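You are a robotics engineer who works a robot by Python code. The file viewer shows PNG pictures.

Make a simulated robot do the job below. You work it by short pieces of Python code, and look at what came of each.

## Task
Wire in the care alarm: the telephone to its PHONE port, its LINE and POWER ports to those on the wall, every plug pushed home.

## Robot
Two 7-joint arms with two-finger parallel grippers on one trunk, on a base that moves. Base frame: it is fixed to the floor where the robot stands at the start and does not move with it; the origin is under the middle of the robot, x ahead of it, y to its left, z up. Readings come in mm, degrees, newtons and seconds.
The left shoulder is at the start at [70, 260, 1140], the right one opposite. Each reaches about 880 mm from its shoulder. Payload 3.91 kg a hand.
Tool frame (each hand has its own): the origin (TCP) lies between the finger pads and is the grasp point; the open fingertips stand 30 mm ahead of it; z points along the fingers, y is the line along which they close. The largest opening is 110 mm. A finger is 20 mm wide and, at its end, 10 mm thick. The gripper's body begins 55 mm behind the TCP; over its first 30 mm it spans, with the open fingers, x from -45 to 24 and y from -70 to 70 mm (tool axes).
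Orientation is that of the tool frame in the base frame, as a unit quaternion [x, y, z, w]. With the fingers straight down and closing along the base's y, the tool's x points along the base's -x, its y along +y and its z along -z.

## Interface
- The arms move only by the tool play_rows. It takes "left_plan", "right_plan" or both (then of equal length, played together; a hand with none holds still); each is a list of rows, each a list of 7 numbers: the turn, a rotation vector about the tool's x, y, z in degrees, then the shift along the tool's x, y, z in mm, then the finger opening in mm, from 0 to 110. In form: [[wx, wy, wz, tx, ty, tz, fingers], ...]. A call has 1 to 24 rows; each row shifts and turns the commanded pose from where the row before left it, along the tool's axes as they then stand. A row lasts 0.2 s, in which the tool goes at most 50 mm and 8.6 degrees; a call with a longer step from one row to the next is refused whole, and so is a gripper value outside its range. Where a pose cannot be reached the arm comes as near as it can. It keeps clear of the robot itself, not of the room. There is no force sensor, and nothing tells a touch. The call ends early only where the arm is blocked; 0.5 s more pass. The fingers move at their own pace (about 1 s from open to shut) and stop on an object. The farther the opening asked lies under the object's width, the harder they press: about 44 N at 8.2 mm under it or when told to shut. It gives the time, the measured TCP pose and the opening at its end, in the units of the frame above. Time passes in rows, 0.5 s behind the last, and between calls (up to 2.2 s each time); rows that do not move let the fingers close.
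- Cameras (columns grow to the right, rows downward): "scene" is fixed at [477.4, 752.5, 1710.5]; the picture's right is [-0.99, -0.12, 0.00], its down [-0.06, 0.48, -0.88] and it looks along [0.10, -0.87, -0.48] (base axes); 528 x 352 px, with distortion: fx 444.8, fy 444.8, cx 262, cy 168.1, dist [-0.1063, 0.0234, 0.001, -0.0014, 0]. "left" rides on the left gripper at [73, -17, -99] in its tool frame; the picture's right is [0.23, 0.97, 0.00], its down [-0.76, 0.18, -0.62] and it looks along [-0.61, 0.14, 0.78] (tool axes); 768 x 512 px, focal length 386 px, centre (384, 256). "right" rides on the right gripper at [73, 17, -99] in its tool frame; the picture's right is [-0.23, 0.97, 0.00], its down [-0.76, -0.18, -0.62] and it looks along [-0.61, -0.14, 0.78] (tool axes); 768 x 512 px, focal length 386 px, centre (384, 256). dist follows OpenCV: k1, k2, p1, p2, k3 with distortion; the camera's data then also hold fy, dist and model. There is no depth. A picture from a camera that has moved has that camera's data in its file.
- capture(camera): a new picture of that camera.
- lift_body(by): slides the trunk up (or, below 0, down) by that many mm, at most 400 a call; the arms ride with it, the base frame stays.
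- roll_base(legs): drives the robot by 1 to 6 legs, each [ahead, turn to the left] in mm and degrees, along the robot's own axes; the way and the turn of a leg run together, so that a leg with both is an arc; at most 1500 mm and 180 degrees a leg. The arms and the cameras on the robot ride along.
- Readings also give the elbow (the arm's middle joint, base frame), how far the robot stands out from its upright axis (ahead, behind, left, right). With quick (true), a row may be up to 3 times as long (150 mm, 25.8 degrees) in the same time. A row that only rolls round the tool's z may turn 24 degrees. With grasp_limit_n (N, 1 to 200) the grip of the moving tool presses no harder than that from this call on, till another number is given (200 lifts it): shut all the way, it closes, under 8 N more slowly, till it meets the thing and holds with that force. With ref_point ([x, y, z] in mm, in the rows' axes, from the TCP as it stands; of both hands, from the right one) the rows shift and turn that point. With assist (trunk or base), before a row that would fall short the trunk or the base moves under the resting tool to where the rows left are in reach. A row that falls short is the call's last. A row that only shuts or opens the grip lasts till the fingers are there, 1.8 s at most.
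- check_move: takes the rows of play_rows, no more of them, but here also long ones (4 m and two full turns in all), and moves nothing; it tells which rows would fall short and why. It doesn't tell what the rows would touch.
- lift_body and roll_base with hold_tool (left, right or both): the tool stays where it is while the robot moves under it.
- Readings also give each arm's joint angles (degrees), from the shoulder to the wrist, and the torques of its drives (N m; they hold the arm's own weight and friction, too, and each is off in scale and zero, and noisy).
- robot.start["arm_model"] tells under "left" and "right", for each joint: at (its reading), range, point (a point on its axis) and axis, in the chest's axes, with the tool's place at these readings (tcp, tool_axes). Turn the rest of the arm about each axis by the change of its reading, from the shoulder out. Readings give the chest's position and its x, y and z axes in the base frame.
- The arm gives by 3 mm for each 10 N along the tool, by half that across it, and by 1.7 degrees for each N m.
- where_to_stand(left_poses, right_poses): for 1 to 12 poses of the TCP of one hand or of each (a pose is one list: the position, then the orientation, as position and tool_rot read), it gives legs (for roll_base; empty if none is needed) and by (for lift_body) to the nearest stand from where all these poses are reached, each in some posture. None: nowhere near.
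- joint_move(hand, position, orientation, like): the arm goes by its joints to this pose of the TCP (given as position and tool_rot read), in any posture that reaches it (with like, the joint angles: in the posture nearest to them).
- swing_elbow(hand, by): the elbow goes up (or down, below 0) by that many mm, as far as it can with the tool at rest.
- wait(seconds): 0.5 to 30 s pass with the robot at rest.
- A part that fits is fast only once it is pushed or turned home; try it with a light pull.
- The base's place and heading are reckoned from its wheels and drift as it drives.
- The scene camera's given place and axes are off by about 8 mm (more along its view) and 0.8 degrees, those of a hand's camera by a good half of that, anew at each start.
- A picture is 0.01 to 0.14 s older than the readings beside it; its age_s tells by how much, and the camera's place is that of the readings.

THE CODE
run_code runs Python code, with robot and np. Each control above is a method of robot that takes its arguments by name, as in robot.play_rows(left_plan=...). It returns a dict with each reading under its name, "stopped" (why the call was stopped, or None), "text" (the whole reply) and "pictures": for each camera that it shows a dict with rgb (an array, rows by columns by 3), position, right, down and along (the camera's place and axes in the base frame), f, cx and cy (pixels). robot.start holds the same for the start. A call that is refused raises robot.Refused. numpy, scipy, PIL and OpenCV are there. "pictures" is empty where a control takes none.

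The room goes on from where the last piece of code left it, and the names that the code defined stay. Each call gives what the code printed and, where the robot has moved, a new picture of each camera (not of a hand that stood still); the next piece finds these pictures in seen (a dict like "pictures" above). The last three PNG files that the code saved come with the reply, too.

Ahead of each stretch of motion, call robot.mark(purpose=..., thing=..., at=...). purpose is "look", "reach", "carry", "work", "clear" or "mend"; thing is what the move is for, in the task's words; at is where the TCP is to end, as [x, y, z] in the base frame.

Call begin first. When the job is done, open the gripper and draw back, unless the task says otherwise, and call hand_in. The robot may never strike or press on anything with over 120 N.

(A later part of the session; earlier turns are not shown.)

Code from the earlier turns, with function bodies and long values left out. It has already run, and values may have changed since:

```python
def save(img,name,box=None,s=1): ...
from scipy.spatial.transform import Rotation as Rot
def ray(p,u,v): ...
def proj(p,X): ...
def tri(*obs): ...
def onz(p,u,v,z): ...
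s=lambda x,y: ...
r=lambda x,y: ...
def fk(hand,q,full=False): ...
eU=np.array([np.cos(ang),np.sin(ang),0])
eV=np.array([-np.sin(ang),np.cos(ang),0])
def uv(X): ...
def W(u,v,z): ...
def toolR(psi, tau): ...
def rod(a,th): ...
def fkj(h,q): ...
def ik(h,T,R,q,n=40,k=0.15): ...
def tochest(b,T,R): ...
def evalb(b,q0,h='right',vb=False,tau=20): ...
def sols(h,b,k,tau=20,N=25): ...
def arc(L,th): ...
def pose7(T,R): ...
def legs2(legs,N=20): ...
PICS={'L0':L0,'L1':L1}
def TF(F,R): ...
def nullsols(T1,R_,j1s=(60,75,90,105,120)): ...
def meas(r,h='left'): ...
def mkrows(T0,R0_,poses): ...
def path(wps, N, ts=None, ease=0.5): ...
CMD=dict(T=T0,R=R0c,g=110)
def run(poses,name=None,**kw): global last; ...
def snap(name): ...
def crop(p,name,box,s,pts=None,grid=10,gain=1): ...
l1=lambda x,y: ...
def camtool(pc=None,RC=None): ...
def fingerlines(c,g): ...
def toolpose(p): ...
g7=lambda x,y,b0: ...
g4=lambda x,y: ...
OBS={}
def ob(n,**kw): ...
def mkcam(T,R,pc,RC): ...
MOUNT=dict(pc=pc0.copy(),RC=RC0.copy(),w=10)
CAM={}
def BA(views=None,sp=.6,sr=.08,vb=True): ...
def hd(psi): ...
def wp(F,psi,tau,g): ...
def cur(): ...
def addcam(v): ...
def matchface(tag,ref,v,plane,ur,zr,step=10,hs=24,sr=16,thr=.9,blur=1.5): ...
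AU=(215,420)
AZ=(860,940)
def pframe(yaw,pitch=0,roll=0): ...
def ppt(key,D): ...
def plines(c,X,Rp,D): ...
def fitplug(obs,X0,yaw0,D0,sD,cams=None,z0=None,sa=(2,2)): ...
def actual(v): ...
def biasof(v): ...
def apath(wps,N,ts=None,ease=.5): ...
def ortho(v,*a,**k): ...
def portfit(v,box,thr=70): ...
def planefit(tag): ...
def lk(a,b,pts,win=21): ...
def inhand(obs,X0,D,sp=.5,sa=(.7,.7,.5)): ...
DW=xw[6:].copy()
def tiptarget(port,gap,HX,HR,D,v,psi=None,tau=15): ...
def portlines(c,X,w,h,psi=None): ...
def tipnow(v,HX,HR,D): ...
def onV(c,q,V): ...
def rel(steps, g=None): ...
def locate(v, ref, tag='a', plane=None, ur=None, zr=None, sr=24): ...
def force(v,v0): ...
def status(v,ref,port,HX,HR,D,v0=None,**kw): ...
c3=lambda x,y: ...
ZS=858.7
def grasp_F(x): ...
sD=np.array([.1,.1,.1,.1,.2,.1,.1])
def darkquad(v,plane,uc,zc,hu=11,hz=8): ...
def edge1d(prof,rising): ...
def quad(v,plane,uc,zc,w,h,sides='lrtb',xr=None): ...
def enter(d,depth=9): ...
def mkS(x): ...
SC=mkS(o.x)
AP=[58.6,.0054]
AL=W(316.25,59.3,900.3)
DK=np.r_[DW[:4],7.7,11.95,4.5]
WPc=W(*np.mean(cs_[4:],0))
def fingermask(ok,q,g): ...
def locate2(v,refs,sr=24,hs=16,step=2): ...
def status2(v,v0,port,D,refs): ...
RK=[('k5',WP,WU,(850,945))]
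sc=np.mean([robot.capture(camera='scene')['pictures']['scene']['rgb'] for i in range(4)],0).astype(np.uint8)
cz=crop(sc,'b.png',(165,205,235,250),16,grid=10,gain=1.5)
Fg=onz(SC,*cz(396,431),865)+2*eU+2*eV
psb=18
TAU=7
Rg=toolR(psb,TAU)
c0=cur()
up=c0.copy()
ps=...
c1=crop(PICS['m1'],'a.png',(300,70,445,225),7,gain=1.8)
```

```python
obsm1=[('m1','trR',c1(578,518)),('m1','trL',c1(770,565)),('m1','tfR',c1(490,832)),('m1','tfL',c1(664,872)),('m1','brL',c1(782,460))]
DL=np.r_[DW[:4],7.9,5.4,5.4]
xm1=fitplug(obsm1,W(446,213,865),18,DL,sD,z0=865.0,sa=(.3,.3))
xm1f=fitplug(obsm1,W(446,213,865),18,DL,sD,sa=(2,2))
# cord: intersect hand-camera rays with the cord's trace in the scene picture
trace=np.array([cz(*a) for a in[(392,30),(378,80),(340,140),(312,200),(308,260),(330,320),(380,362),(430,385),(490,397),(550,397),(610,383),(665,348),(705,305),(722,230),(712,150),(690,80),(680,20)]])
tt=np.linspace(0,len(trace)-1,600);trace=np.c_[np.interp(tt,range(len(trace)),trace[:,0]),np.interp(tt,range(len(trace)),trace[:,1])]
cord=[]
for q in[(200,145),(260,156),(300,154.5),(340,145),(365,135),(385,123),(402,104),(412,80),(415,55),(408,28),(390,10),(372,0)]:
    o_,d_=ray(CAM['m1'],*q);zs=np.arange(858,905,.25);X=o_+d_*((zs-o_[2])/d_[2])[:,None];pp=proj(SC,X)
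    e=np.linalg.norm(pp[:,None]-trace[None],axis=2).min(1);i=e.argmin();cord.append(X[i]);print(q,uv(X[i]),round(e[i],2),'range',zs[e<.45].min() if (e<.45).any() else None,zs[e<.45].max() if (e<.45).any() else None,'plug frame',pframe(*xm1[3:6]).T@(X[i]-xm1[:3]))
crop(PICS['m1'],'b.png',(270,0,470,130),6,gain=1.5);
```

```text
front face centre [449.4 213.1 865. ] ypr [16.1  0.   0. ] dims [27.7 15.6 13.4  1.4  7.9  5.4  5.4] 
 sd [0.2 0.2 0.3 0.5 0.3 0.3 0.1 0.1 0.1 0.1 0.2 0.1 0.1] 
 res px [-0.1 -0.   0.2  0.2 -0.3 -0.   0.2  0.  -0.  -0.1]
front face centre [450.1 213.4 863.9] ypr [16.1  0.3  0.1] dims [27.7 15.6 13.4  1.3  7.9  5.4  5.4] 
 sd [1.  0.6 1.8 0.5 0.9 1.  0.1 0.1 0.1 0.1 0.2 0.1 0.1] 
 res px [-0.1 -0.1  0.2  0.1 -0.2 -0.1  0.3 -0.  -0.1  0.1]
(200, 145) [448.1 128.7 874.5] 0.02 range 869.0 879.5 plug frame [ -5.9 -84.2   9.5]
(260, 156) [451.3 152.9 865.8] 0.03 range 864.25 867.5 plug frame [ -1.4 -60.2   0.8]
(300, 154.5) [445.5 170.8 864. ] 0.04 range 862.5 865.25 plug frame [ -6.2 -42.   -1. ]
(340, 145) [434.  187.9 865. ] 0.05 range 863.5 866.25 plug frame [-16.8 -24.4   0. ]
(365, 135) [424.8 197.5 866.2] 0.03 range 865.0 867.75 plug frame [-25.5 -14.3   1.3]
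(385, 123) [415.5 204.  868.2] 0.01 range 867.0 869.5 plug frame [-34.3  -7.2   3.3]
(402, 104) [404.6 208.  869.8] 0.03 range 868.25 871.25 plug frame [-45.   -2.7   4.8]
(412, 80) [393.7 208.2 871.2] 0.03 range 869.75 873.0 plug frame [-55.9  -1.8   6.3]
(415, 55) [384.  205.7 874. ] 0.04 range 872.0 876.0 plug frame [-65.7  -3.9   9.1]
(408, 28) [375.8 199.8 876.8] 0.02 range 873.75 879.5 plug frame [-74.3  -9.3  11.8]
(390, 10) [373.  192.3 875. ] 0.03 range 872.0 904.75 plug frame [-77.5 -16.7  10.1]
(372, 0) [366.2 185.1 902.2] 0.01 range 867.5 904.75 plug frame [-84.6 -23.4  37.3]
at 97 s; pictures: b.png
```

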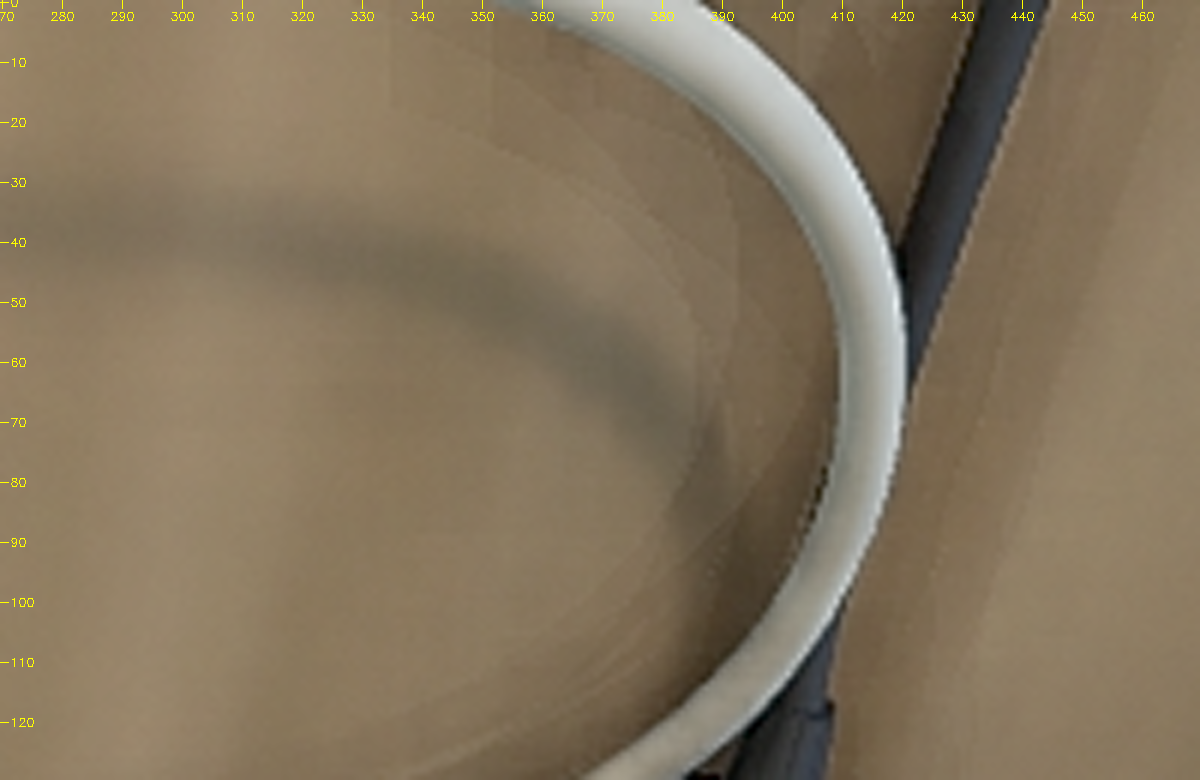

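```python
Fg=xm1[:3]-12.8*hd(xm1[3])+1.0*hd(xm1[3]+90);Fg[2]=863.6
bias=biasof('m1')[0];bias[2]=(bias[2]+meas(last)[0][2]-CMD['T'][2])/2;print(bias)
robot.mark(purpose='reach',thing='POWER lead, alarm end',at=[float(x) for x in TF(Fg,toolR(xm1[3],TAU))])
ps=apath([cur(),wp(Fg-bias+np.array([0,0,14])+1.5*hd(xm1[3]),xm1[3],TAU,23),wp(Fg-bias,xm1[3],TAU,23)],7,ts=[0,.55,1],ease=.7)
run(ps+[ps[-1]],'m2');addcam('m2');print(biasof('m2'))
c1=crop(PICS['m2'],'a.png',(315,135,445,275),7,gain=2)
```

```text
[-0.2  0.7  0.3]
t 98.4 meas [433.1 213.5 894.6] err(tool) [-0.4, 1.02, -1.49] rot [-0.37, -0.11, 0.26] grip 23.8 
  q [67.4, 75.5, -96.7, 55.3, -62.0, 4.0, 170.8] tq [12.07, 7.78, 4.58, -1.45, 0.22, 0.05, 0.03] chest [33.6, -102.1, 1307.9]
(array([-0.3,  0.1,  2.2]), array([ 0.3, -0.2, -0. ]))
at 98 s; pictures: scene, left, a.png
```

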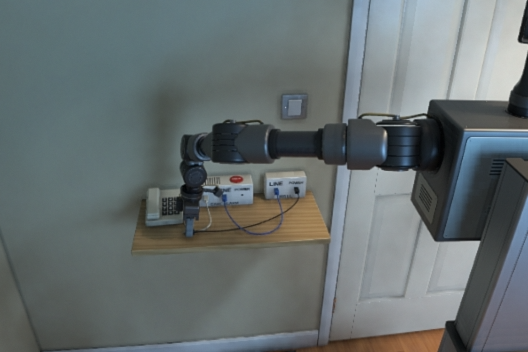

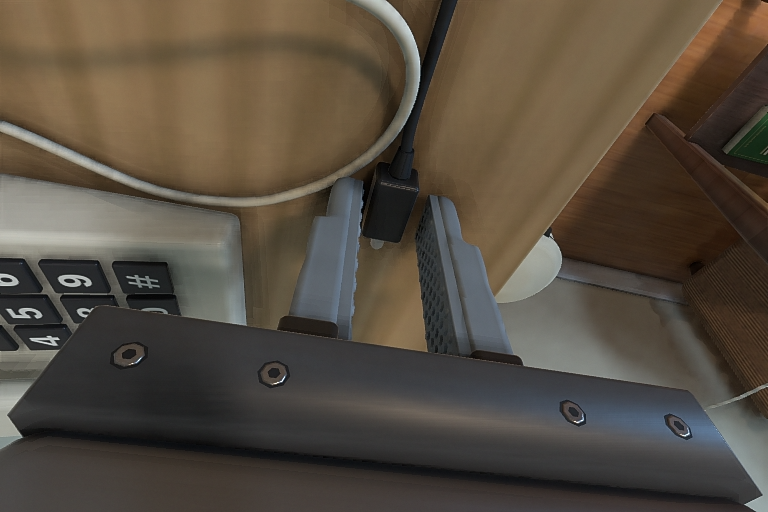

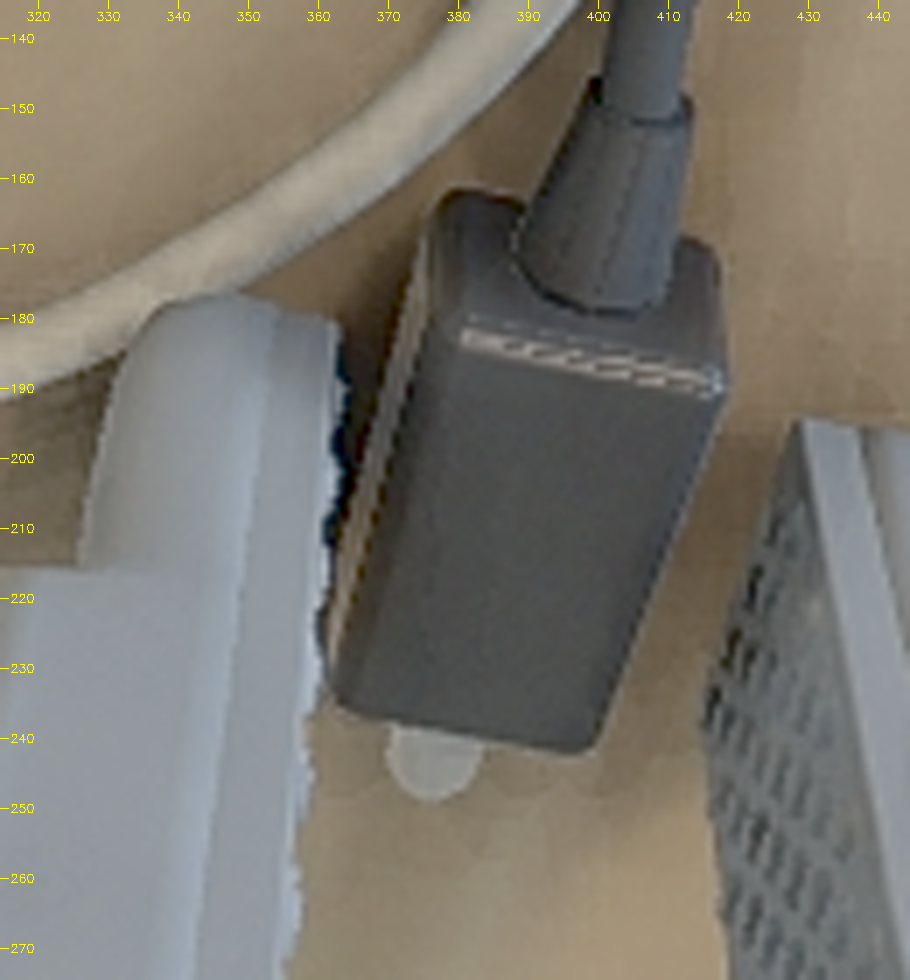

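```python
obsm2=[('m2','trR',c1(455,352)),('m2','trL',c1(703,398)),('m2','tfR',c1(358,708)),('m2','tfL',c1(574,750)),('m2','brL',c1(712,248)),('m2','brR',c1(445,195))]
xm2=fitplug(obsm2,xm1[:3],xm1[3],DL,sD,z0=865.0,sa=(.3,.3));T,R=actual('m2');print('height',R.T@(xm2[:3]-T))
x_=fitplug(obsm2,xm1[:3],xm1[3],DL,sD/5,sa=(.3,.3));print('size',R.T@(x_[:3]-T))
x_=fitplug(obsm2+obsm1,xm1[:3],xm1[3],DL,sD,sa=(.3,.3));print('2 views',R.T@(x_[:3]-T))
run(rel([(0,0,-1.3)],23)+rel([(0,0,-1.3)],23)+rel([(0,0,-1.3)],0)*4,'m3');addcam('m3');print(biasof('m3'))
c1=crop(PICS['m3'],'a.png',(345,145,445,275),8,gain=2)
```

```text
front face centre [448.4 212.8 864.8] ypr [15.8  0.  -0.1] dims [27.6 15.6 13.4  1.4  7.9  5.4  5.4] 
 sd [0.2 0.2 0.3 0.4 0.3 0.3 0.1 0.1 0.1 0.1 0.2 0.1 0.1] 
 res px [-0.3 -0.3 -0.3  0.4 -0.3  0.4  0.5  0.2  0.1 -0.   0.4 -0.6]
height [-11.7  -0.8  32.1]
front face centre [450.  213.2 862.7] ypr [15.7  0.  -0.2] dims [27.7 15.6 13.4  1.3  7.9  5.4  5.4] 
 sd [0.5 0.3 0.7 0.4 0.3 0.3 0.  0.  0.  0.  0.  0.  0. ] 
 res px [-0.4 -0.4 -0.2  0.4 -0.3 -0.   0.6 -0.1 -0.1  0.3  0.4 -0.2]
size [-13.1  -0.5  34.5]
front face centre [451.8 213.8 860.5] ypr [15.8  0.1 -0.1] dims [27.8 15.6 13.5  1.2  7.9  5.4  5.4] 
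 sd [0.5 0.3 0.7 0.3 0.3 0.3 0.1 0.1 0.1 0.1 0.2 0.1 0.1] 
 res px [-0.4  0.  -0.3  0.7 -0.1  0.1  0.7 -0.1 -0.5  0.9  0.6  0.6  0.  -0.6  0.3 -0.4 -0.3 -1.   0.2 -0.8 -0.3 -0.2]
2 views [-14.7  -0.   36.9]
t 100.0 meas [432.6 212.4 894.2] err(tool) [0.09, -0.07, -2.47] rot [0.22, -0.27, 0.09] grip 14.6 
  q [67.1, 75.7, -96.6, 55.6, -61.4, 4.0, 171.1] tq [9.64, 8.09, 3.16, -1.29, -0.91, 0.02, -0.06] chest [33.4, -102.3, 1307.9]
(array([ 0.6, -0.2,  3.2]), array([-0.2, -0.2, -0.1]))
at 100 s; pictures: scene, left, a.png
```

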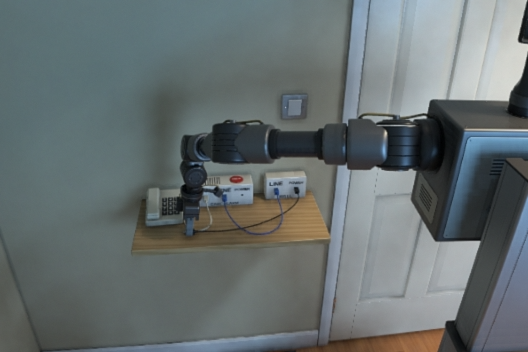

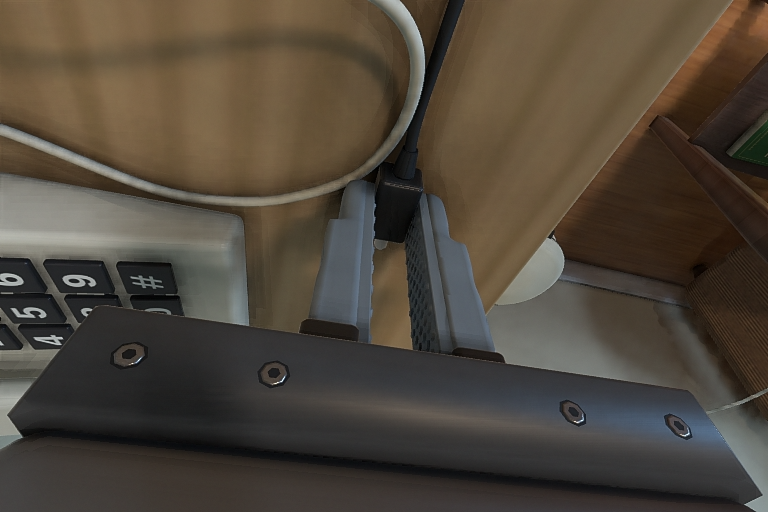

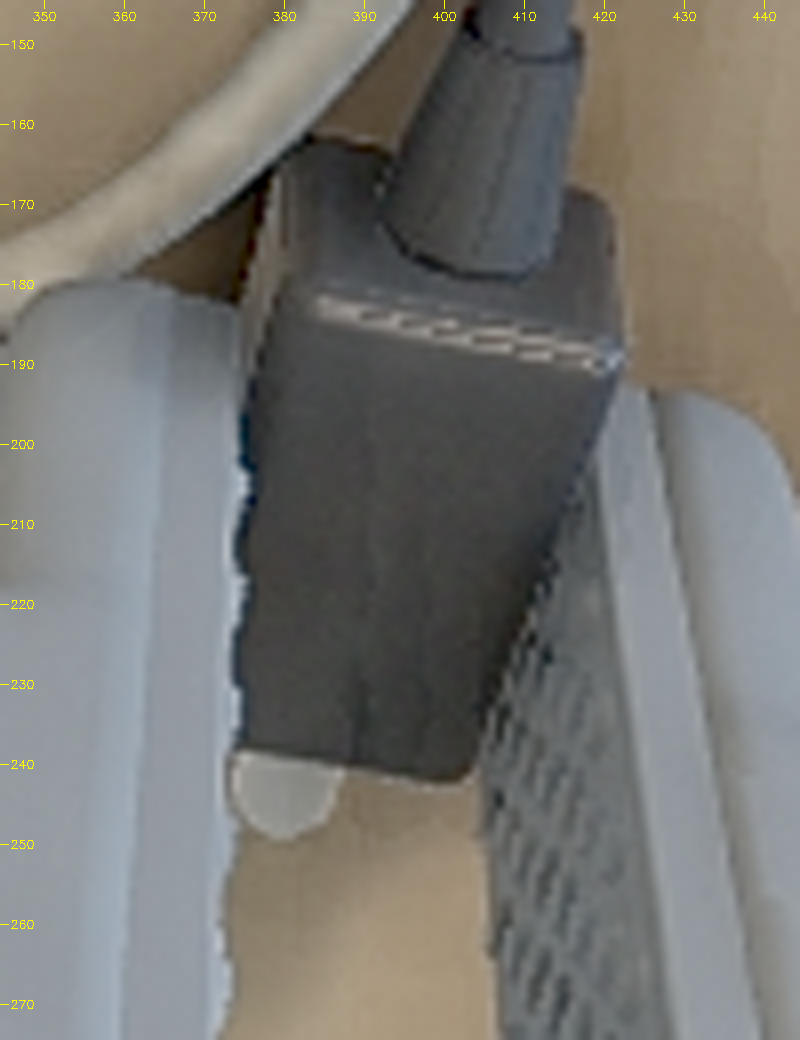

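```python
RPT=toolR(0,TAU).T@pframe(0)
robot.mark(purpose='carry',thing='POWER lead, alarm end',at=[float(x) for x in W(254,76,931)])
ps=apath([cur(),wp(W(433,220,871),15,TAU,0),wp(W(420,240,884),10,TAU,0),wp(W(365,228,918),-15,TAU,0),wp(W(283,170,920),-58,TAU,0),wp(W(253.5,108,901),-76.7,TAU,0)],20,ts=[0,.11,.24,.45,.75,1],ease=.3);print(len(ps))
run(ps+[ps[-1]],'m4');addcam('m4');print(biasof('m4'))
c1=crop(PICS['m4'],'a.png',(345,145,445,315),6,gain=2)
```

```text
25
t 106.0 meas [253.8 113.2 930. ] err(tool) [1.64, 0.29, 0.59] rot [-0.01, 0.3, 0.37] grip 14.6 
  q [76.1, 70.6, -93.6, 80.5, -66.2, -3.5, 104.5] tq [16.67, 4.75, 7.79, -0.34, 0.5, -0.13, 0.05] chest [34.3, -103.6, 1304.6]
(array([-0.6,  1.5, -1.6]), array([ 0.3,  0.1, -0.2]))
at 106 s; pictures: scene, left, a.png
```

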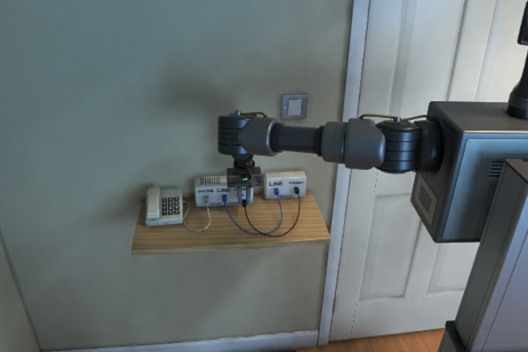

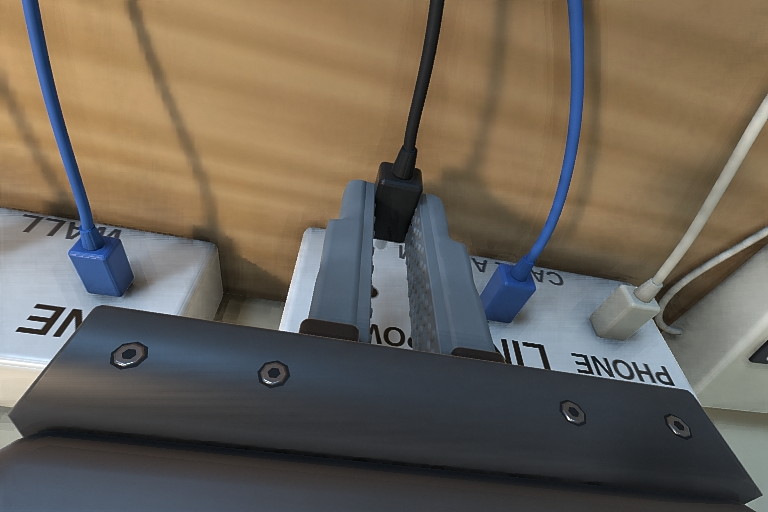

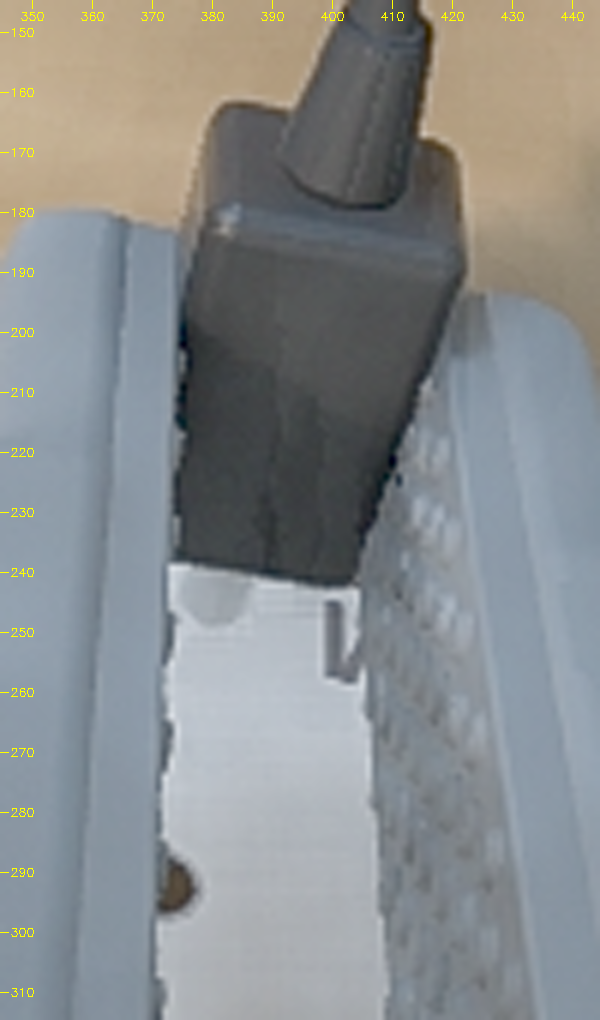

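```python
AU2=(215,420)
RM=[('w1',AP,AU,AZ),('c5',AP,AU,AZ),('w6',AP,AU,AZ)]
locate2('m4',RM,sr=16,step=3)
_ppt=ppt
def ppt(key,D): return np.array([D[4],0,D[6]/2]) if key=='top' else _ppt(key,D)
HX,HR=inhand([('top',c1(208,627)),('tfL',c1(346,584)),('brR',c1(220,104)),('brL',c1(455,150)),('trL',c1(443,275)),('trR',c1(228,236))],np.array([-12.0,0.3,32.6]),DL)
crop(PICS['m4'],'b.png',(345,145,445,275),7,plines(camtool(MOUNT['pc'],MOUNT['RC']),HX,HR,DL),gain=2)
cs_=[uv(onV(CAM[v],OBS['aPOWER'][v],58.9)) for v in('w1','w5','w6','b4')];print(np.round(cs_,2).tolist())
APW=W(*np.mean(cs_,0));PSI=-76.7
tg=tiptarget(APW-np.array([0,0,.2]),5,HX,HR,DL,'m4',tau=TAU);print(uv(tg[:3]),tg)
robot.mark(purpose='carry',thing='POWER lead, alarm end',at=[float(x) for x in tg[:3]])
ps=apath([cur(),tg],5,ease=.9);run(ps+[ps[-1]],'m5')
locate2('m5',RM,sr=16,step=3)
tp_,Rp=tipnow('m5',HX,HR,DL);d=uv(APW)-uv(tp_);print(np.round(d,2).tolist(),Rot.from_matrix(Rp).as_euler('ZYX',degrees=True))
circ=lambda c,X,r_:proj(c,np.array([X+r_*np.cos(a)*hd(PSI+90)+r_*np.sin(a)*np.array([0,0,1]) for a in np.linspace(0,2*np.pi,30)]))
c1=crop(PICS['m5'],'a.png',(355,220,415,280),14,[circ(CAM['m5'],APW,3.3),circ(CAM['m5'],tp_,2.7)],gain=1.5)
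```

```text
tmp w1 m4 11 [2.47, -1.58]
tmp c5 m4 33 [2.79, -1.78]
tmp w6 m4 19 [2.4, -1.56]
tmp w1 m4 17 [0.02, 0.04]
tmp c5 m4 35 [0.01, -0.05]
tmp w6 m4 25 [-0.01, 0.05]
 locate m4 [-1.32, -1.35, 0.7, 0.04, -0.11, -0.04] res 0.08 U span (np.float64(262.0), np.float64(406.0))
in hand [-11.77, 0.69, 32.47, 0.21, 0.62, -0.27] res [ 1.  -0.3 -1.2  0.3  0.4 -0.3 -0.6 -0.   0.4  0.5 -0.1 -0.2]
[[254.25, 58.9, 900.34], [254.36, 58.9, 900.35], [254.5, 58.9, 900.47], [254.02, 58.9, 900.38]]
[255.2  86.9 931.8] [ 699.1 -513.   931.8  -76.4    7.     0. ]
t 107.3 meas [256.1  89.  930.3] err(tool) [2.27, 0.88, 1.21] rot [-0.5, 0.25, 0.09] grip 14.6 
  q [76.9, 66.7, -93.4, 73.7, -67.1, -2.5, 102.4] tq [18.71, 3.47, 7.62, -0.84, 0.35, -0.07, -0.03] chest [34.6, -103.2, 1305.8]
tmp w1 m5 60 [1.93, 0.65]
tmp c5 m5 67 [1.86, 0.47]
tmp w6 m5 83 [1.91, 0.59]
tmp w1 m5 62 [0.0, 0.01]
tmp c5 m5 62 [0.01, -0.05]
tmp w6 m5 83 [-0.01, 0.02]
 locate m5 [-2.17, -0.09, -0.25, 0.1, 0.02, -0.08] res 0.06 U span (np.float64(259.0), np.float64(406.0))
[-0.57, -5.83, 0.01] [-76.3  -0.4   0.2]
at 107 s; pictures: scene, left, b.png, a.png
```

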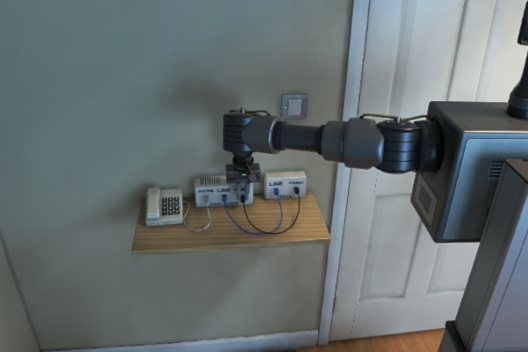

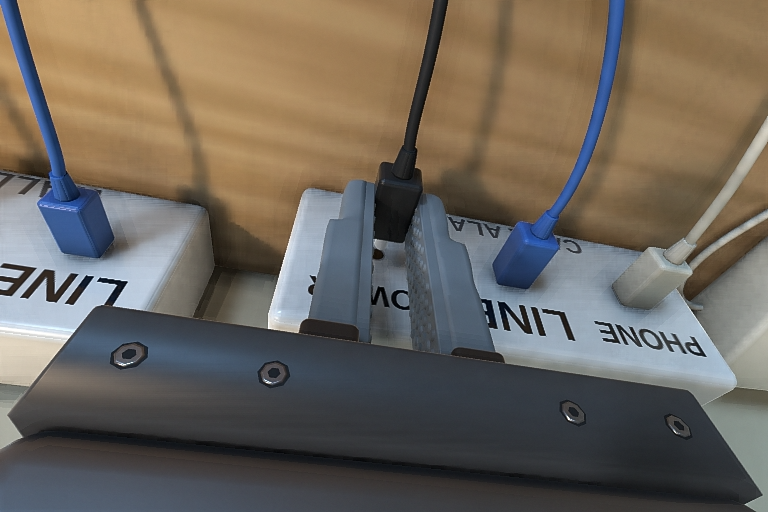

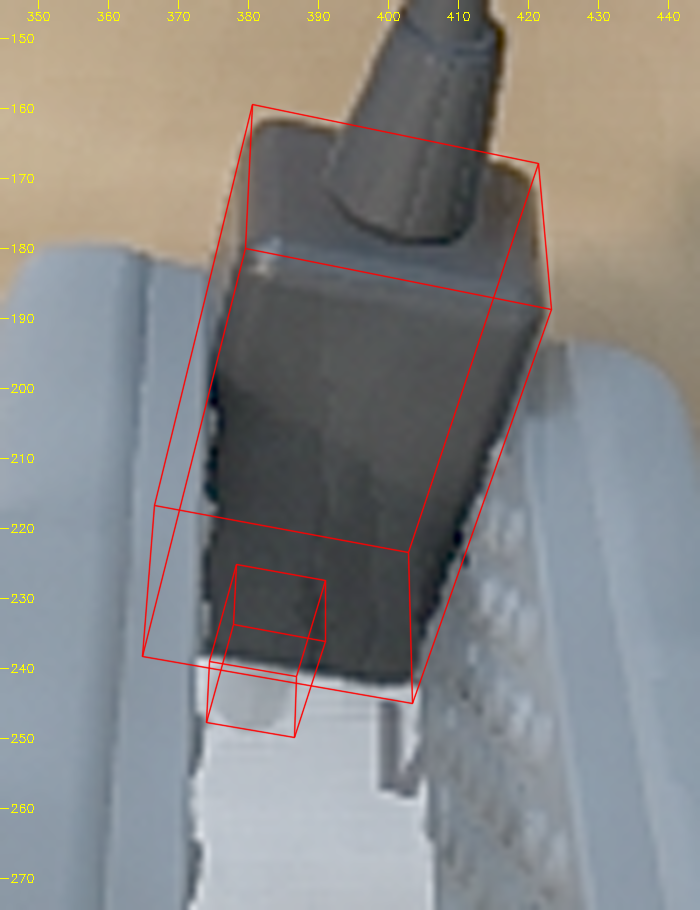

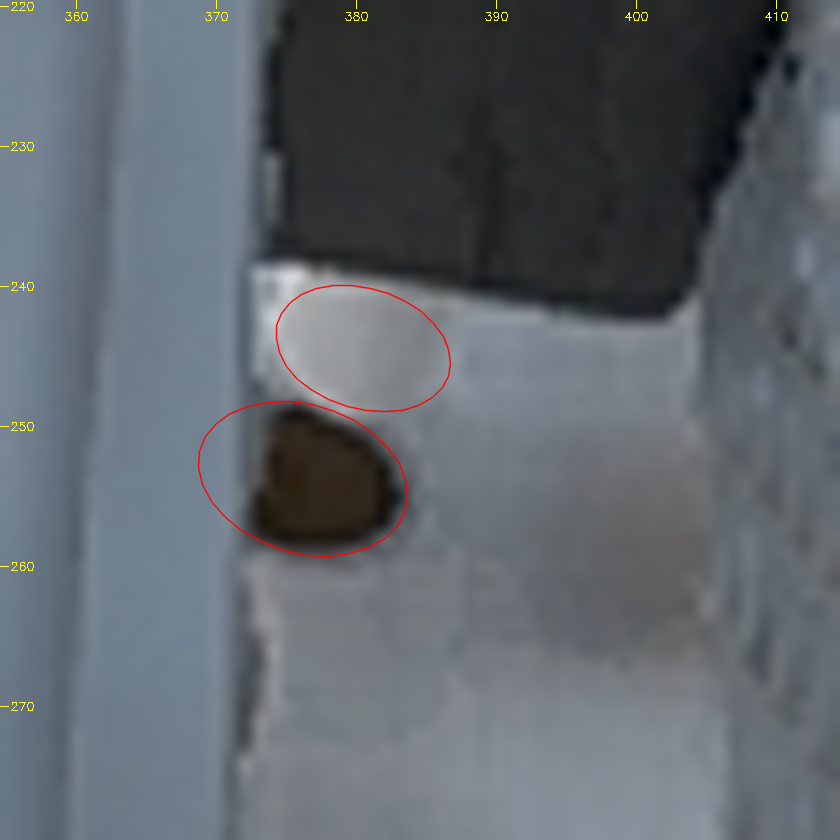

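```python
dd=np.array([-.5,d[1],d[2]-.15])
robot.mark(purpose='work',thing='POWER lead into alarm POWER port',at=[float(x) for x in CMD['T']+(dd[1]-7.9)*eV])
run(enter(dd,6),'m6');RM5=[('m5',AP,AU,AZ)]
st=status2('m6','m5',APW,DL,RM5)
crop(PICS['m6'],'a.png',(345,145,445,275),7,plines(camtool(MOUNT['pc'],MOUNT['RC']),HX,HR,DL)[:2],gain=1.6)
crop(PICS['m6'],'b.png',(355,220,415,280),12,gain=1.6);
```

```text
t 109.0 meas [254.2  79.2 928.9] err(tool) [4.48, -0.52, 2.24] rot [-0.13, 0.69, 0.23] grip 14.6 
  q [77.1, 64.8, -93.6, 70.2, -67.6, -1.4, 100.7] tq [22.95, 4.11, 10.23, -0.9, 2.06, -0.36, 0.01] chest [34.7, -103.0, 1305.8]
tmp m5 m6 67 [3.18, -2.12]
tmp m5 m6 190 [0.06, -0.03]
 locate m6 [-1.52, -1.76, 0.64, -0.05, 0.02, -0.16] res 0.03 U span (np.float64(260.0), np.float64(407.0))
 tip-port [0.32, -2.94, -1.68] [-76.6   0.1  -0.2]
 force U,V,z [ 0.4 -6.   4.5] dtq [ 4.2  0.6  2.6 -0.1  1.7 -0.3  0. ]
at 109 s; pictures: scene, left, a.png, b.png
```

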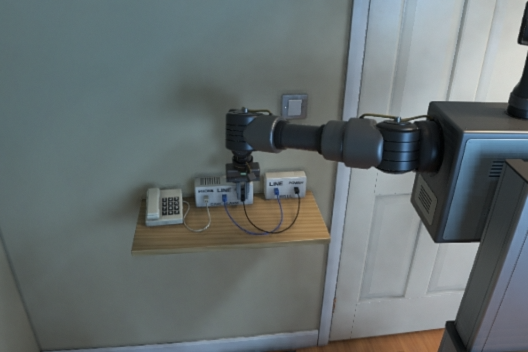

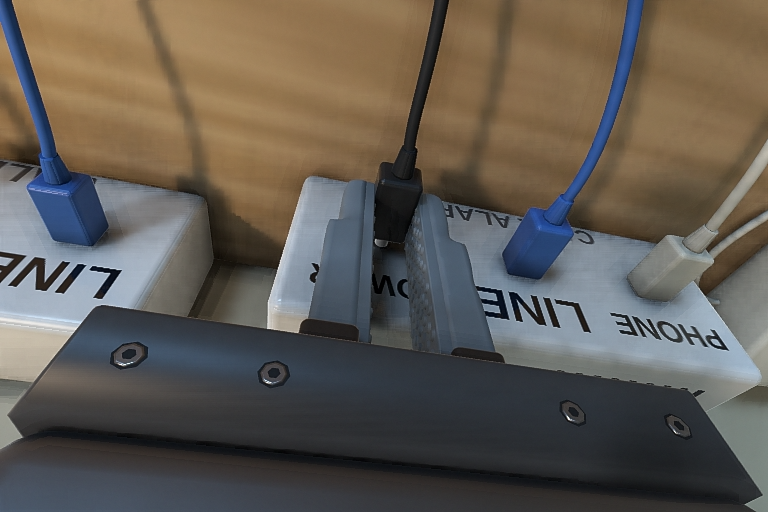

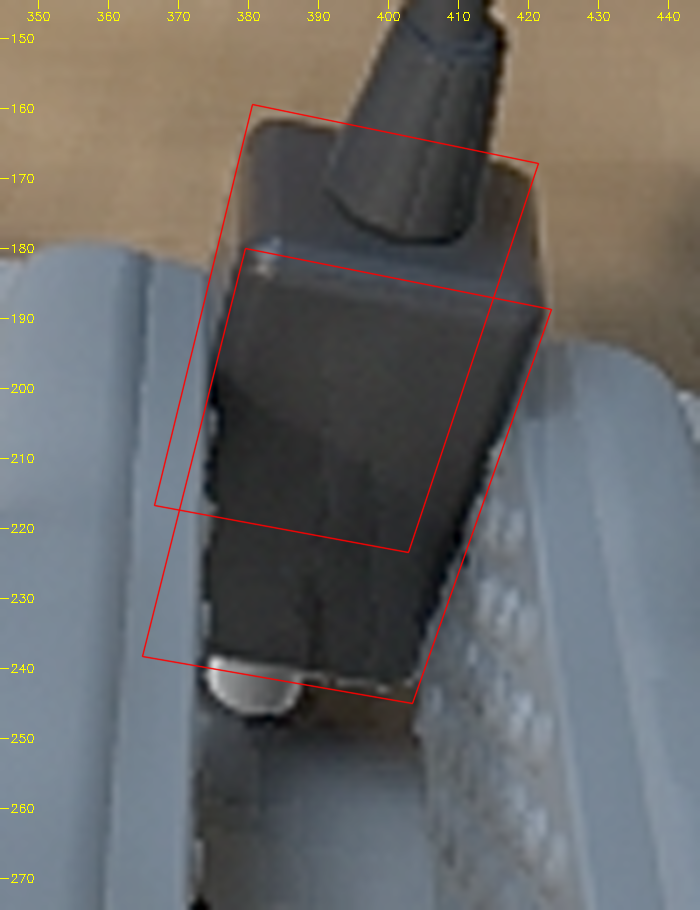

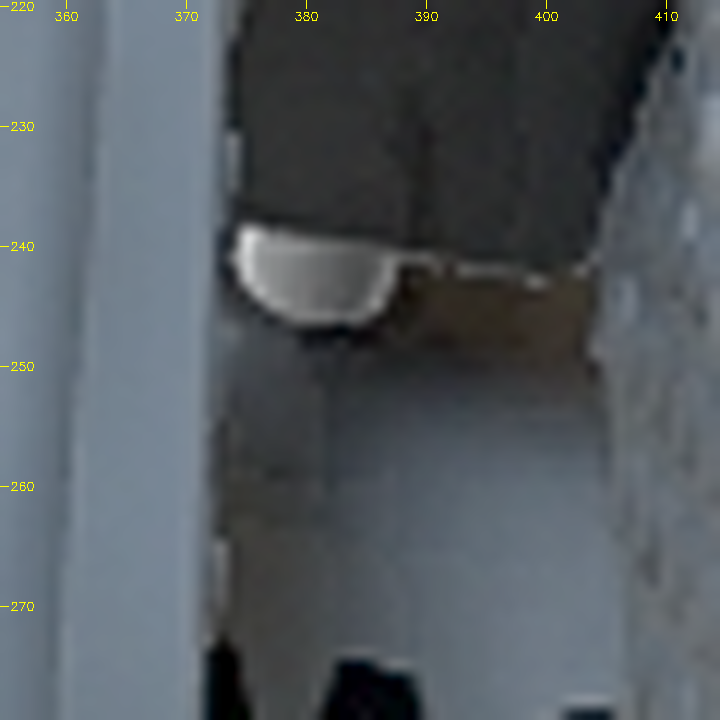

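```python
run(rel([(0,-2,-.9),(0,-5.5,-1.3),(0.05,-9.5,-1.3),(.1,-12.5,-1.3),(.1,-14,-1.3)]),'m7');st=status2('m7','m5',APW,DL,RM5)
crop(PICS['m7'],'a.png',(345,145,445,295),7,plines(camtool(MOUNT['pc'],MOUNT['RC']),HX,HR,DL)[:2],gain=1.8);
```

```text
t 110.3 meas [254.1  72.1 929.5] err(tool) [11.08, -0.64, -0.25] rot [-0.24, 1.5, 0.0] grip 14.6 
  q [77.4, 62.4, -93.8, 66.0, -68.6, -0.2, 99.2] tq [29.88, 0.52, 12.91, -1.88, 7.05, -1.44, 0.01] chest [33.5, -99.5, 1305.0]
tmp m5 m7 200 [1.37, -0.77]
tmp m5 m7 190 [0.01, -0.0]
 locate m7 [-0.73, -0.31, 0.33, 0.03, -0.02, -0.15] res 0.03 U span (np.float64(305.0), np.float64(413.0))
 tip-port [0.39, -9.42, -1.9] [-76.4   0.8  -0.2]
 force U,V,z [  3.5 -25.9  -0.9] dtq [11.2 -3.   5.3 -1.   6.7 -1.4  0. ]
at 110 s; pictures: scene, left, a.png
```

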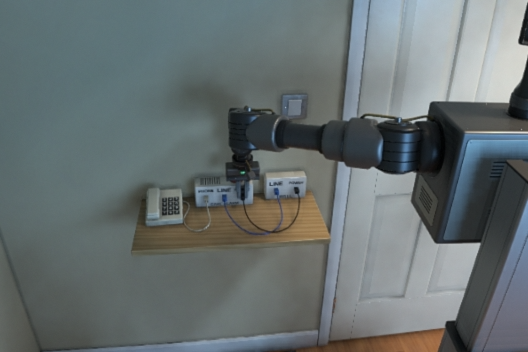

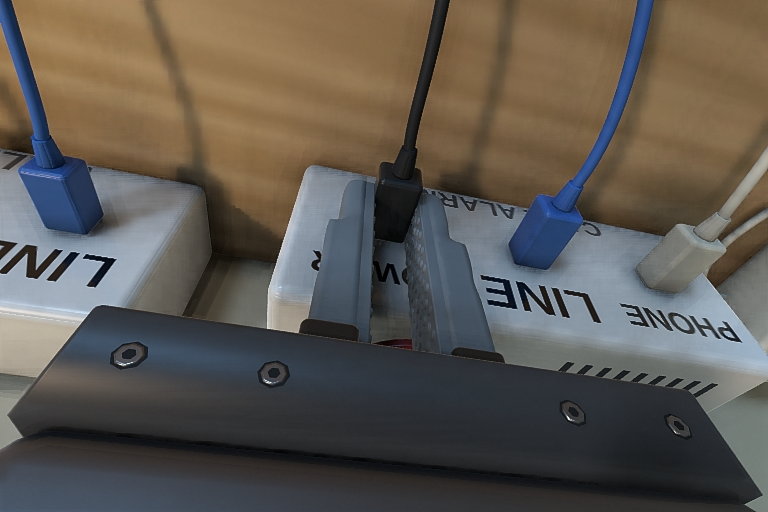

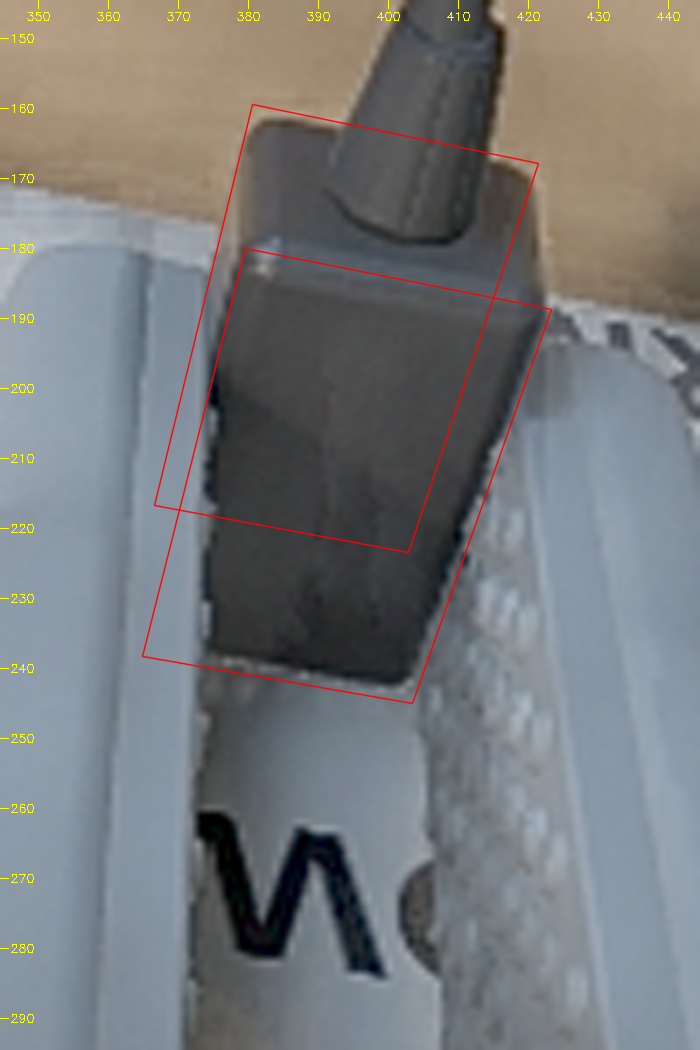

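```python
robot.mark(purpose='work',thing='light pull on POWER plug at the alarm',at=[float(x) for x in CMD['T']+13*eV])
run(rel([(0,4,0),(0,9,0),(0,12,0),(0,13,0),(0,13,0)]),'m8');st=status2('m8','m5',APW,DL,RM5)
crop(PICS['m8'],'a.png',(345,145,445,295),7,gain=1.8);
```

```text
t 111.4 meas [255.4  74.  929.2] err(tool) [0.15, 0.52, 1.11] rot [-0.27, -0.22, 0.24] grip 14.6 
  q [76.7, 64.8, -92.9, 70.1, -67.0, -1.9, 100.7] tq [17.97, 5.21, 6.31, -0.85, -1.23, 0.07, -0.07] chest [36.2, -103.3, 1304.1]
tmp m5 m8 198 [2.73, -1.22]
tmp m5 m8 190 [0.0, 0.0]
 locate m8 [-1.99, -0.79, 0.64, 0.04, -0.06, -0.08] res 0.03 U span (np.float64(305.0), np.float64(413.0))
 tip-port [0.34, -9.4, -1.73] [-76.4  -0.8   0. ]
 force U,V,z [0.3 6.3 2.8] dtq [-0.7  1.7 -1.3 -0.  -1.6  0.1 -0. ]
at 111 s; pictures: scene, right, a.png
```

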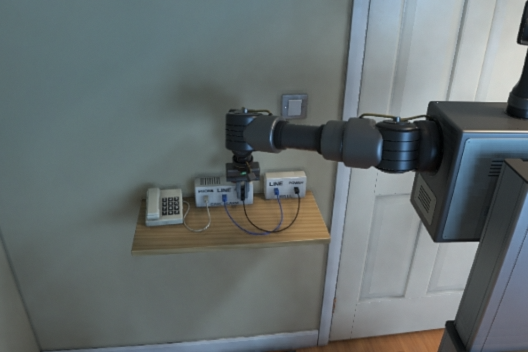

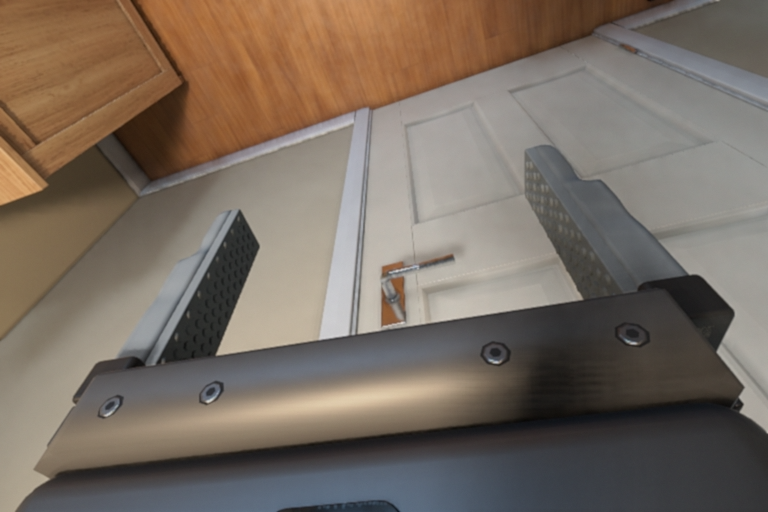

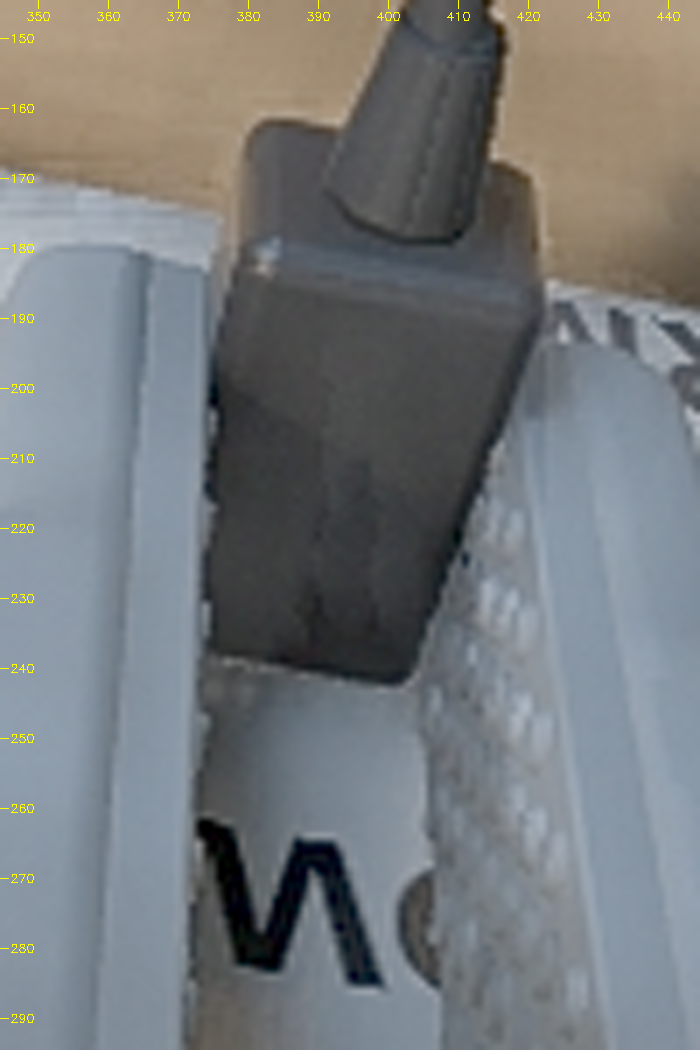

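```python
robot.mark(purpose='clear',thing='POWER plug at the alarm',at=[float(x) for x in W(235,210,1020)])
run(rel([(0,-1.8,0)],0)+rel([(0,-1.5,0)]*2,36))
c0=cur();up=c0.copy();up[:3]+=np.array([0,0,22])+5*eV;up[5]=40
ps=apath([c0,up,wp(W(250,105,955),-76.7,TAU,70)],7,ts=[0,.45,1],ease=.6)
run(ps,'e1');locate2('e1',RM+RM5,sr=16,step=4)
Rp=pframe(-76.7)
def seat(v,port,D): return plines(CAM[v],port,Rp,D)[:6]
ls=seat('e1',APW,DW)+seat('e1',AL,DW)+seat('e1',W(378.4,59.6,900.3),DW)
c1=crop(PICS['e1'],'a.png',(310,110,480,260),7,ls,gain=1.8)
crop(PICS['e1'],'b.png',(310,110,480,260),7,gain=1.8);
```

```text
t 112.6 meas [255.3  75.7 930.3] err(tool) [3.16, 0.43, -0.35] rot [-0.34, 0.26, 0.08] grip 36.0 
  q [76.8, 64.4, -93.0, 69.5, -67.6, -1.6, 100.5] tq [19.99, 3.35, 7.35, -0.63, 0.42, 0.02, 0.01] chest [33.7, -101.2, 1304.2]
t 114.4 meas [250.1 112.8 983.7] err(tool) [4.28, 0.14, 0.57] rot [-0.35, 0.1, -0.18] grip 69.9 
  q [81.3, 72.1, -89.4, 84.1, -75.6, -4.3, 106.9] tq [16.32, 2.2, 8.45, -0.68, 0.43, 0.06, -0.1] chest [33.7, -101.4, 1304.2]
tmp w1 e1 92 [1.03, -0.03]
tmp c5 e1 93 [1.06, -0.05]
tmp w6 e1 75 [0.94, -0.1]
tmp m5 e1 54 [1.26, -0.63]
tmp w1 e1 113 [0.04, 0.02]
tmp c5 e1 109 [0.01, -0.0]
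tmp w6 e1 88 [-0.02, 0.01]
tmp m5 e1 68 [0.01, -0.01]
 locate e1 [-1.02, -0.0, 0.21, 0.03, -0.09, -0.18] res 0.05 U span (np.float64(228.0), np.float64(405.0))
at 114 s; pictures: scene, left, a.png, b.png
```

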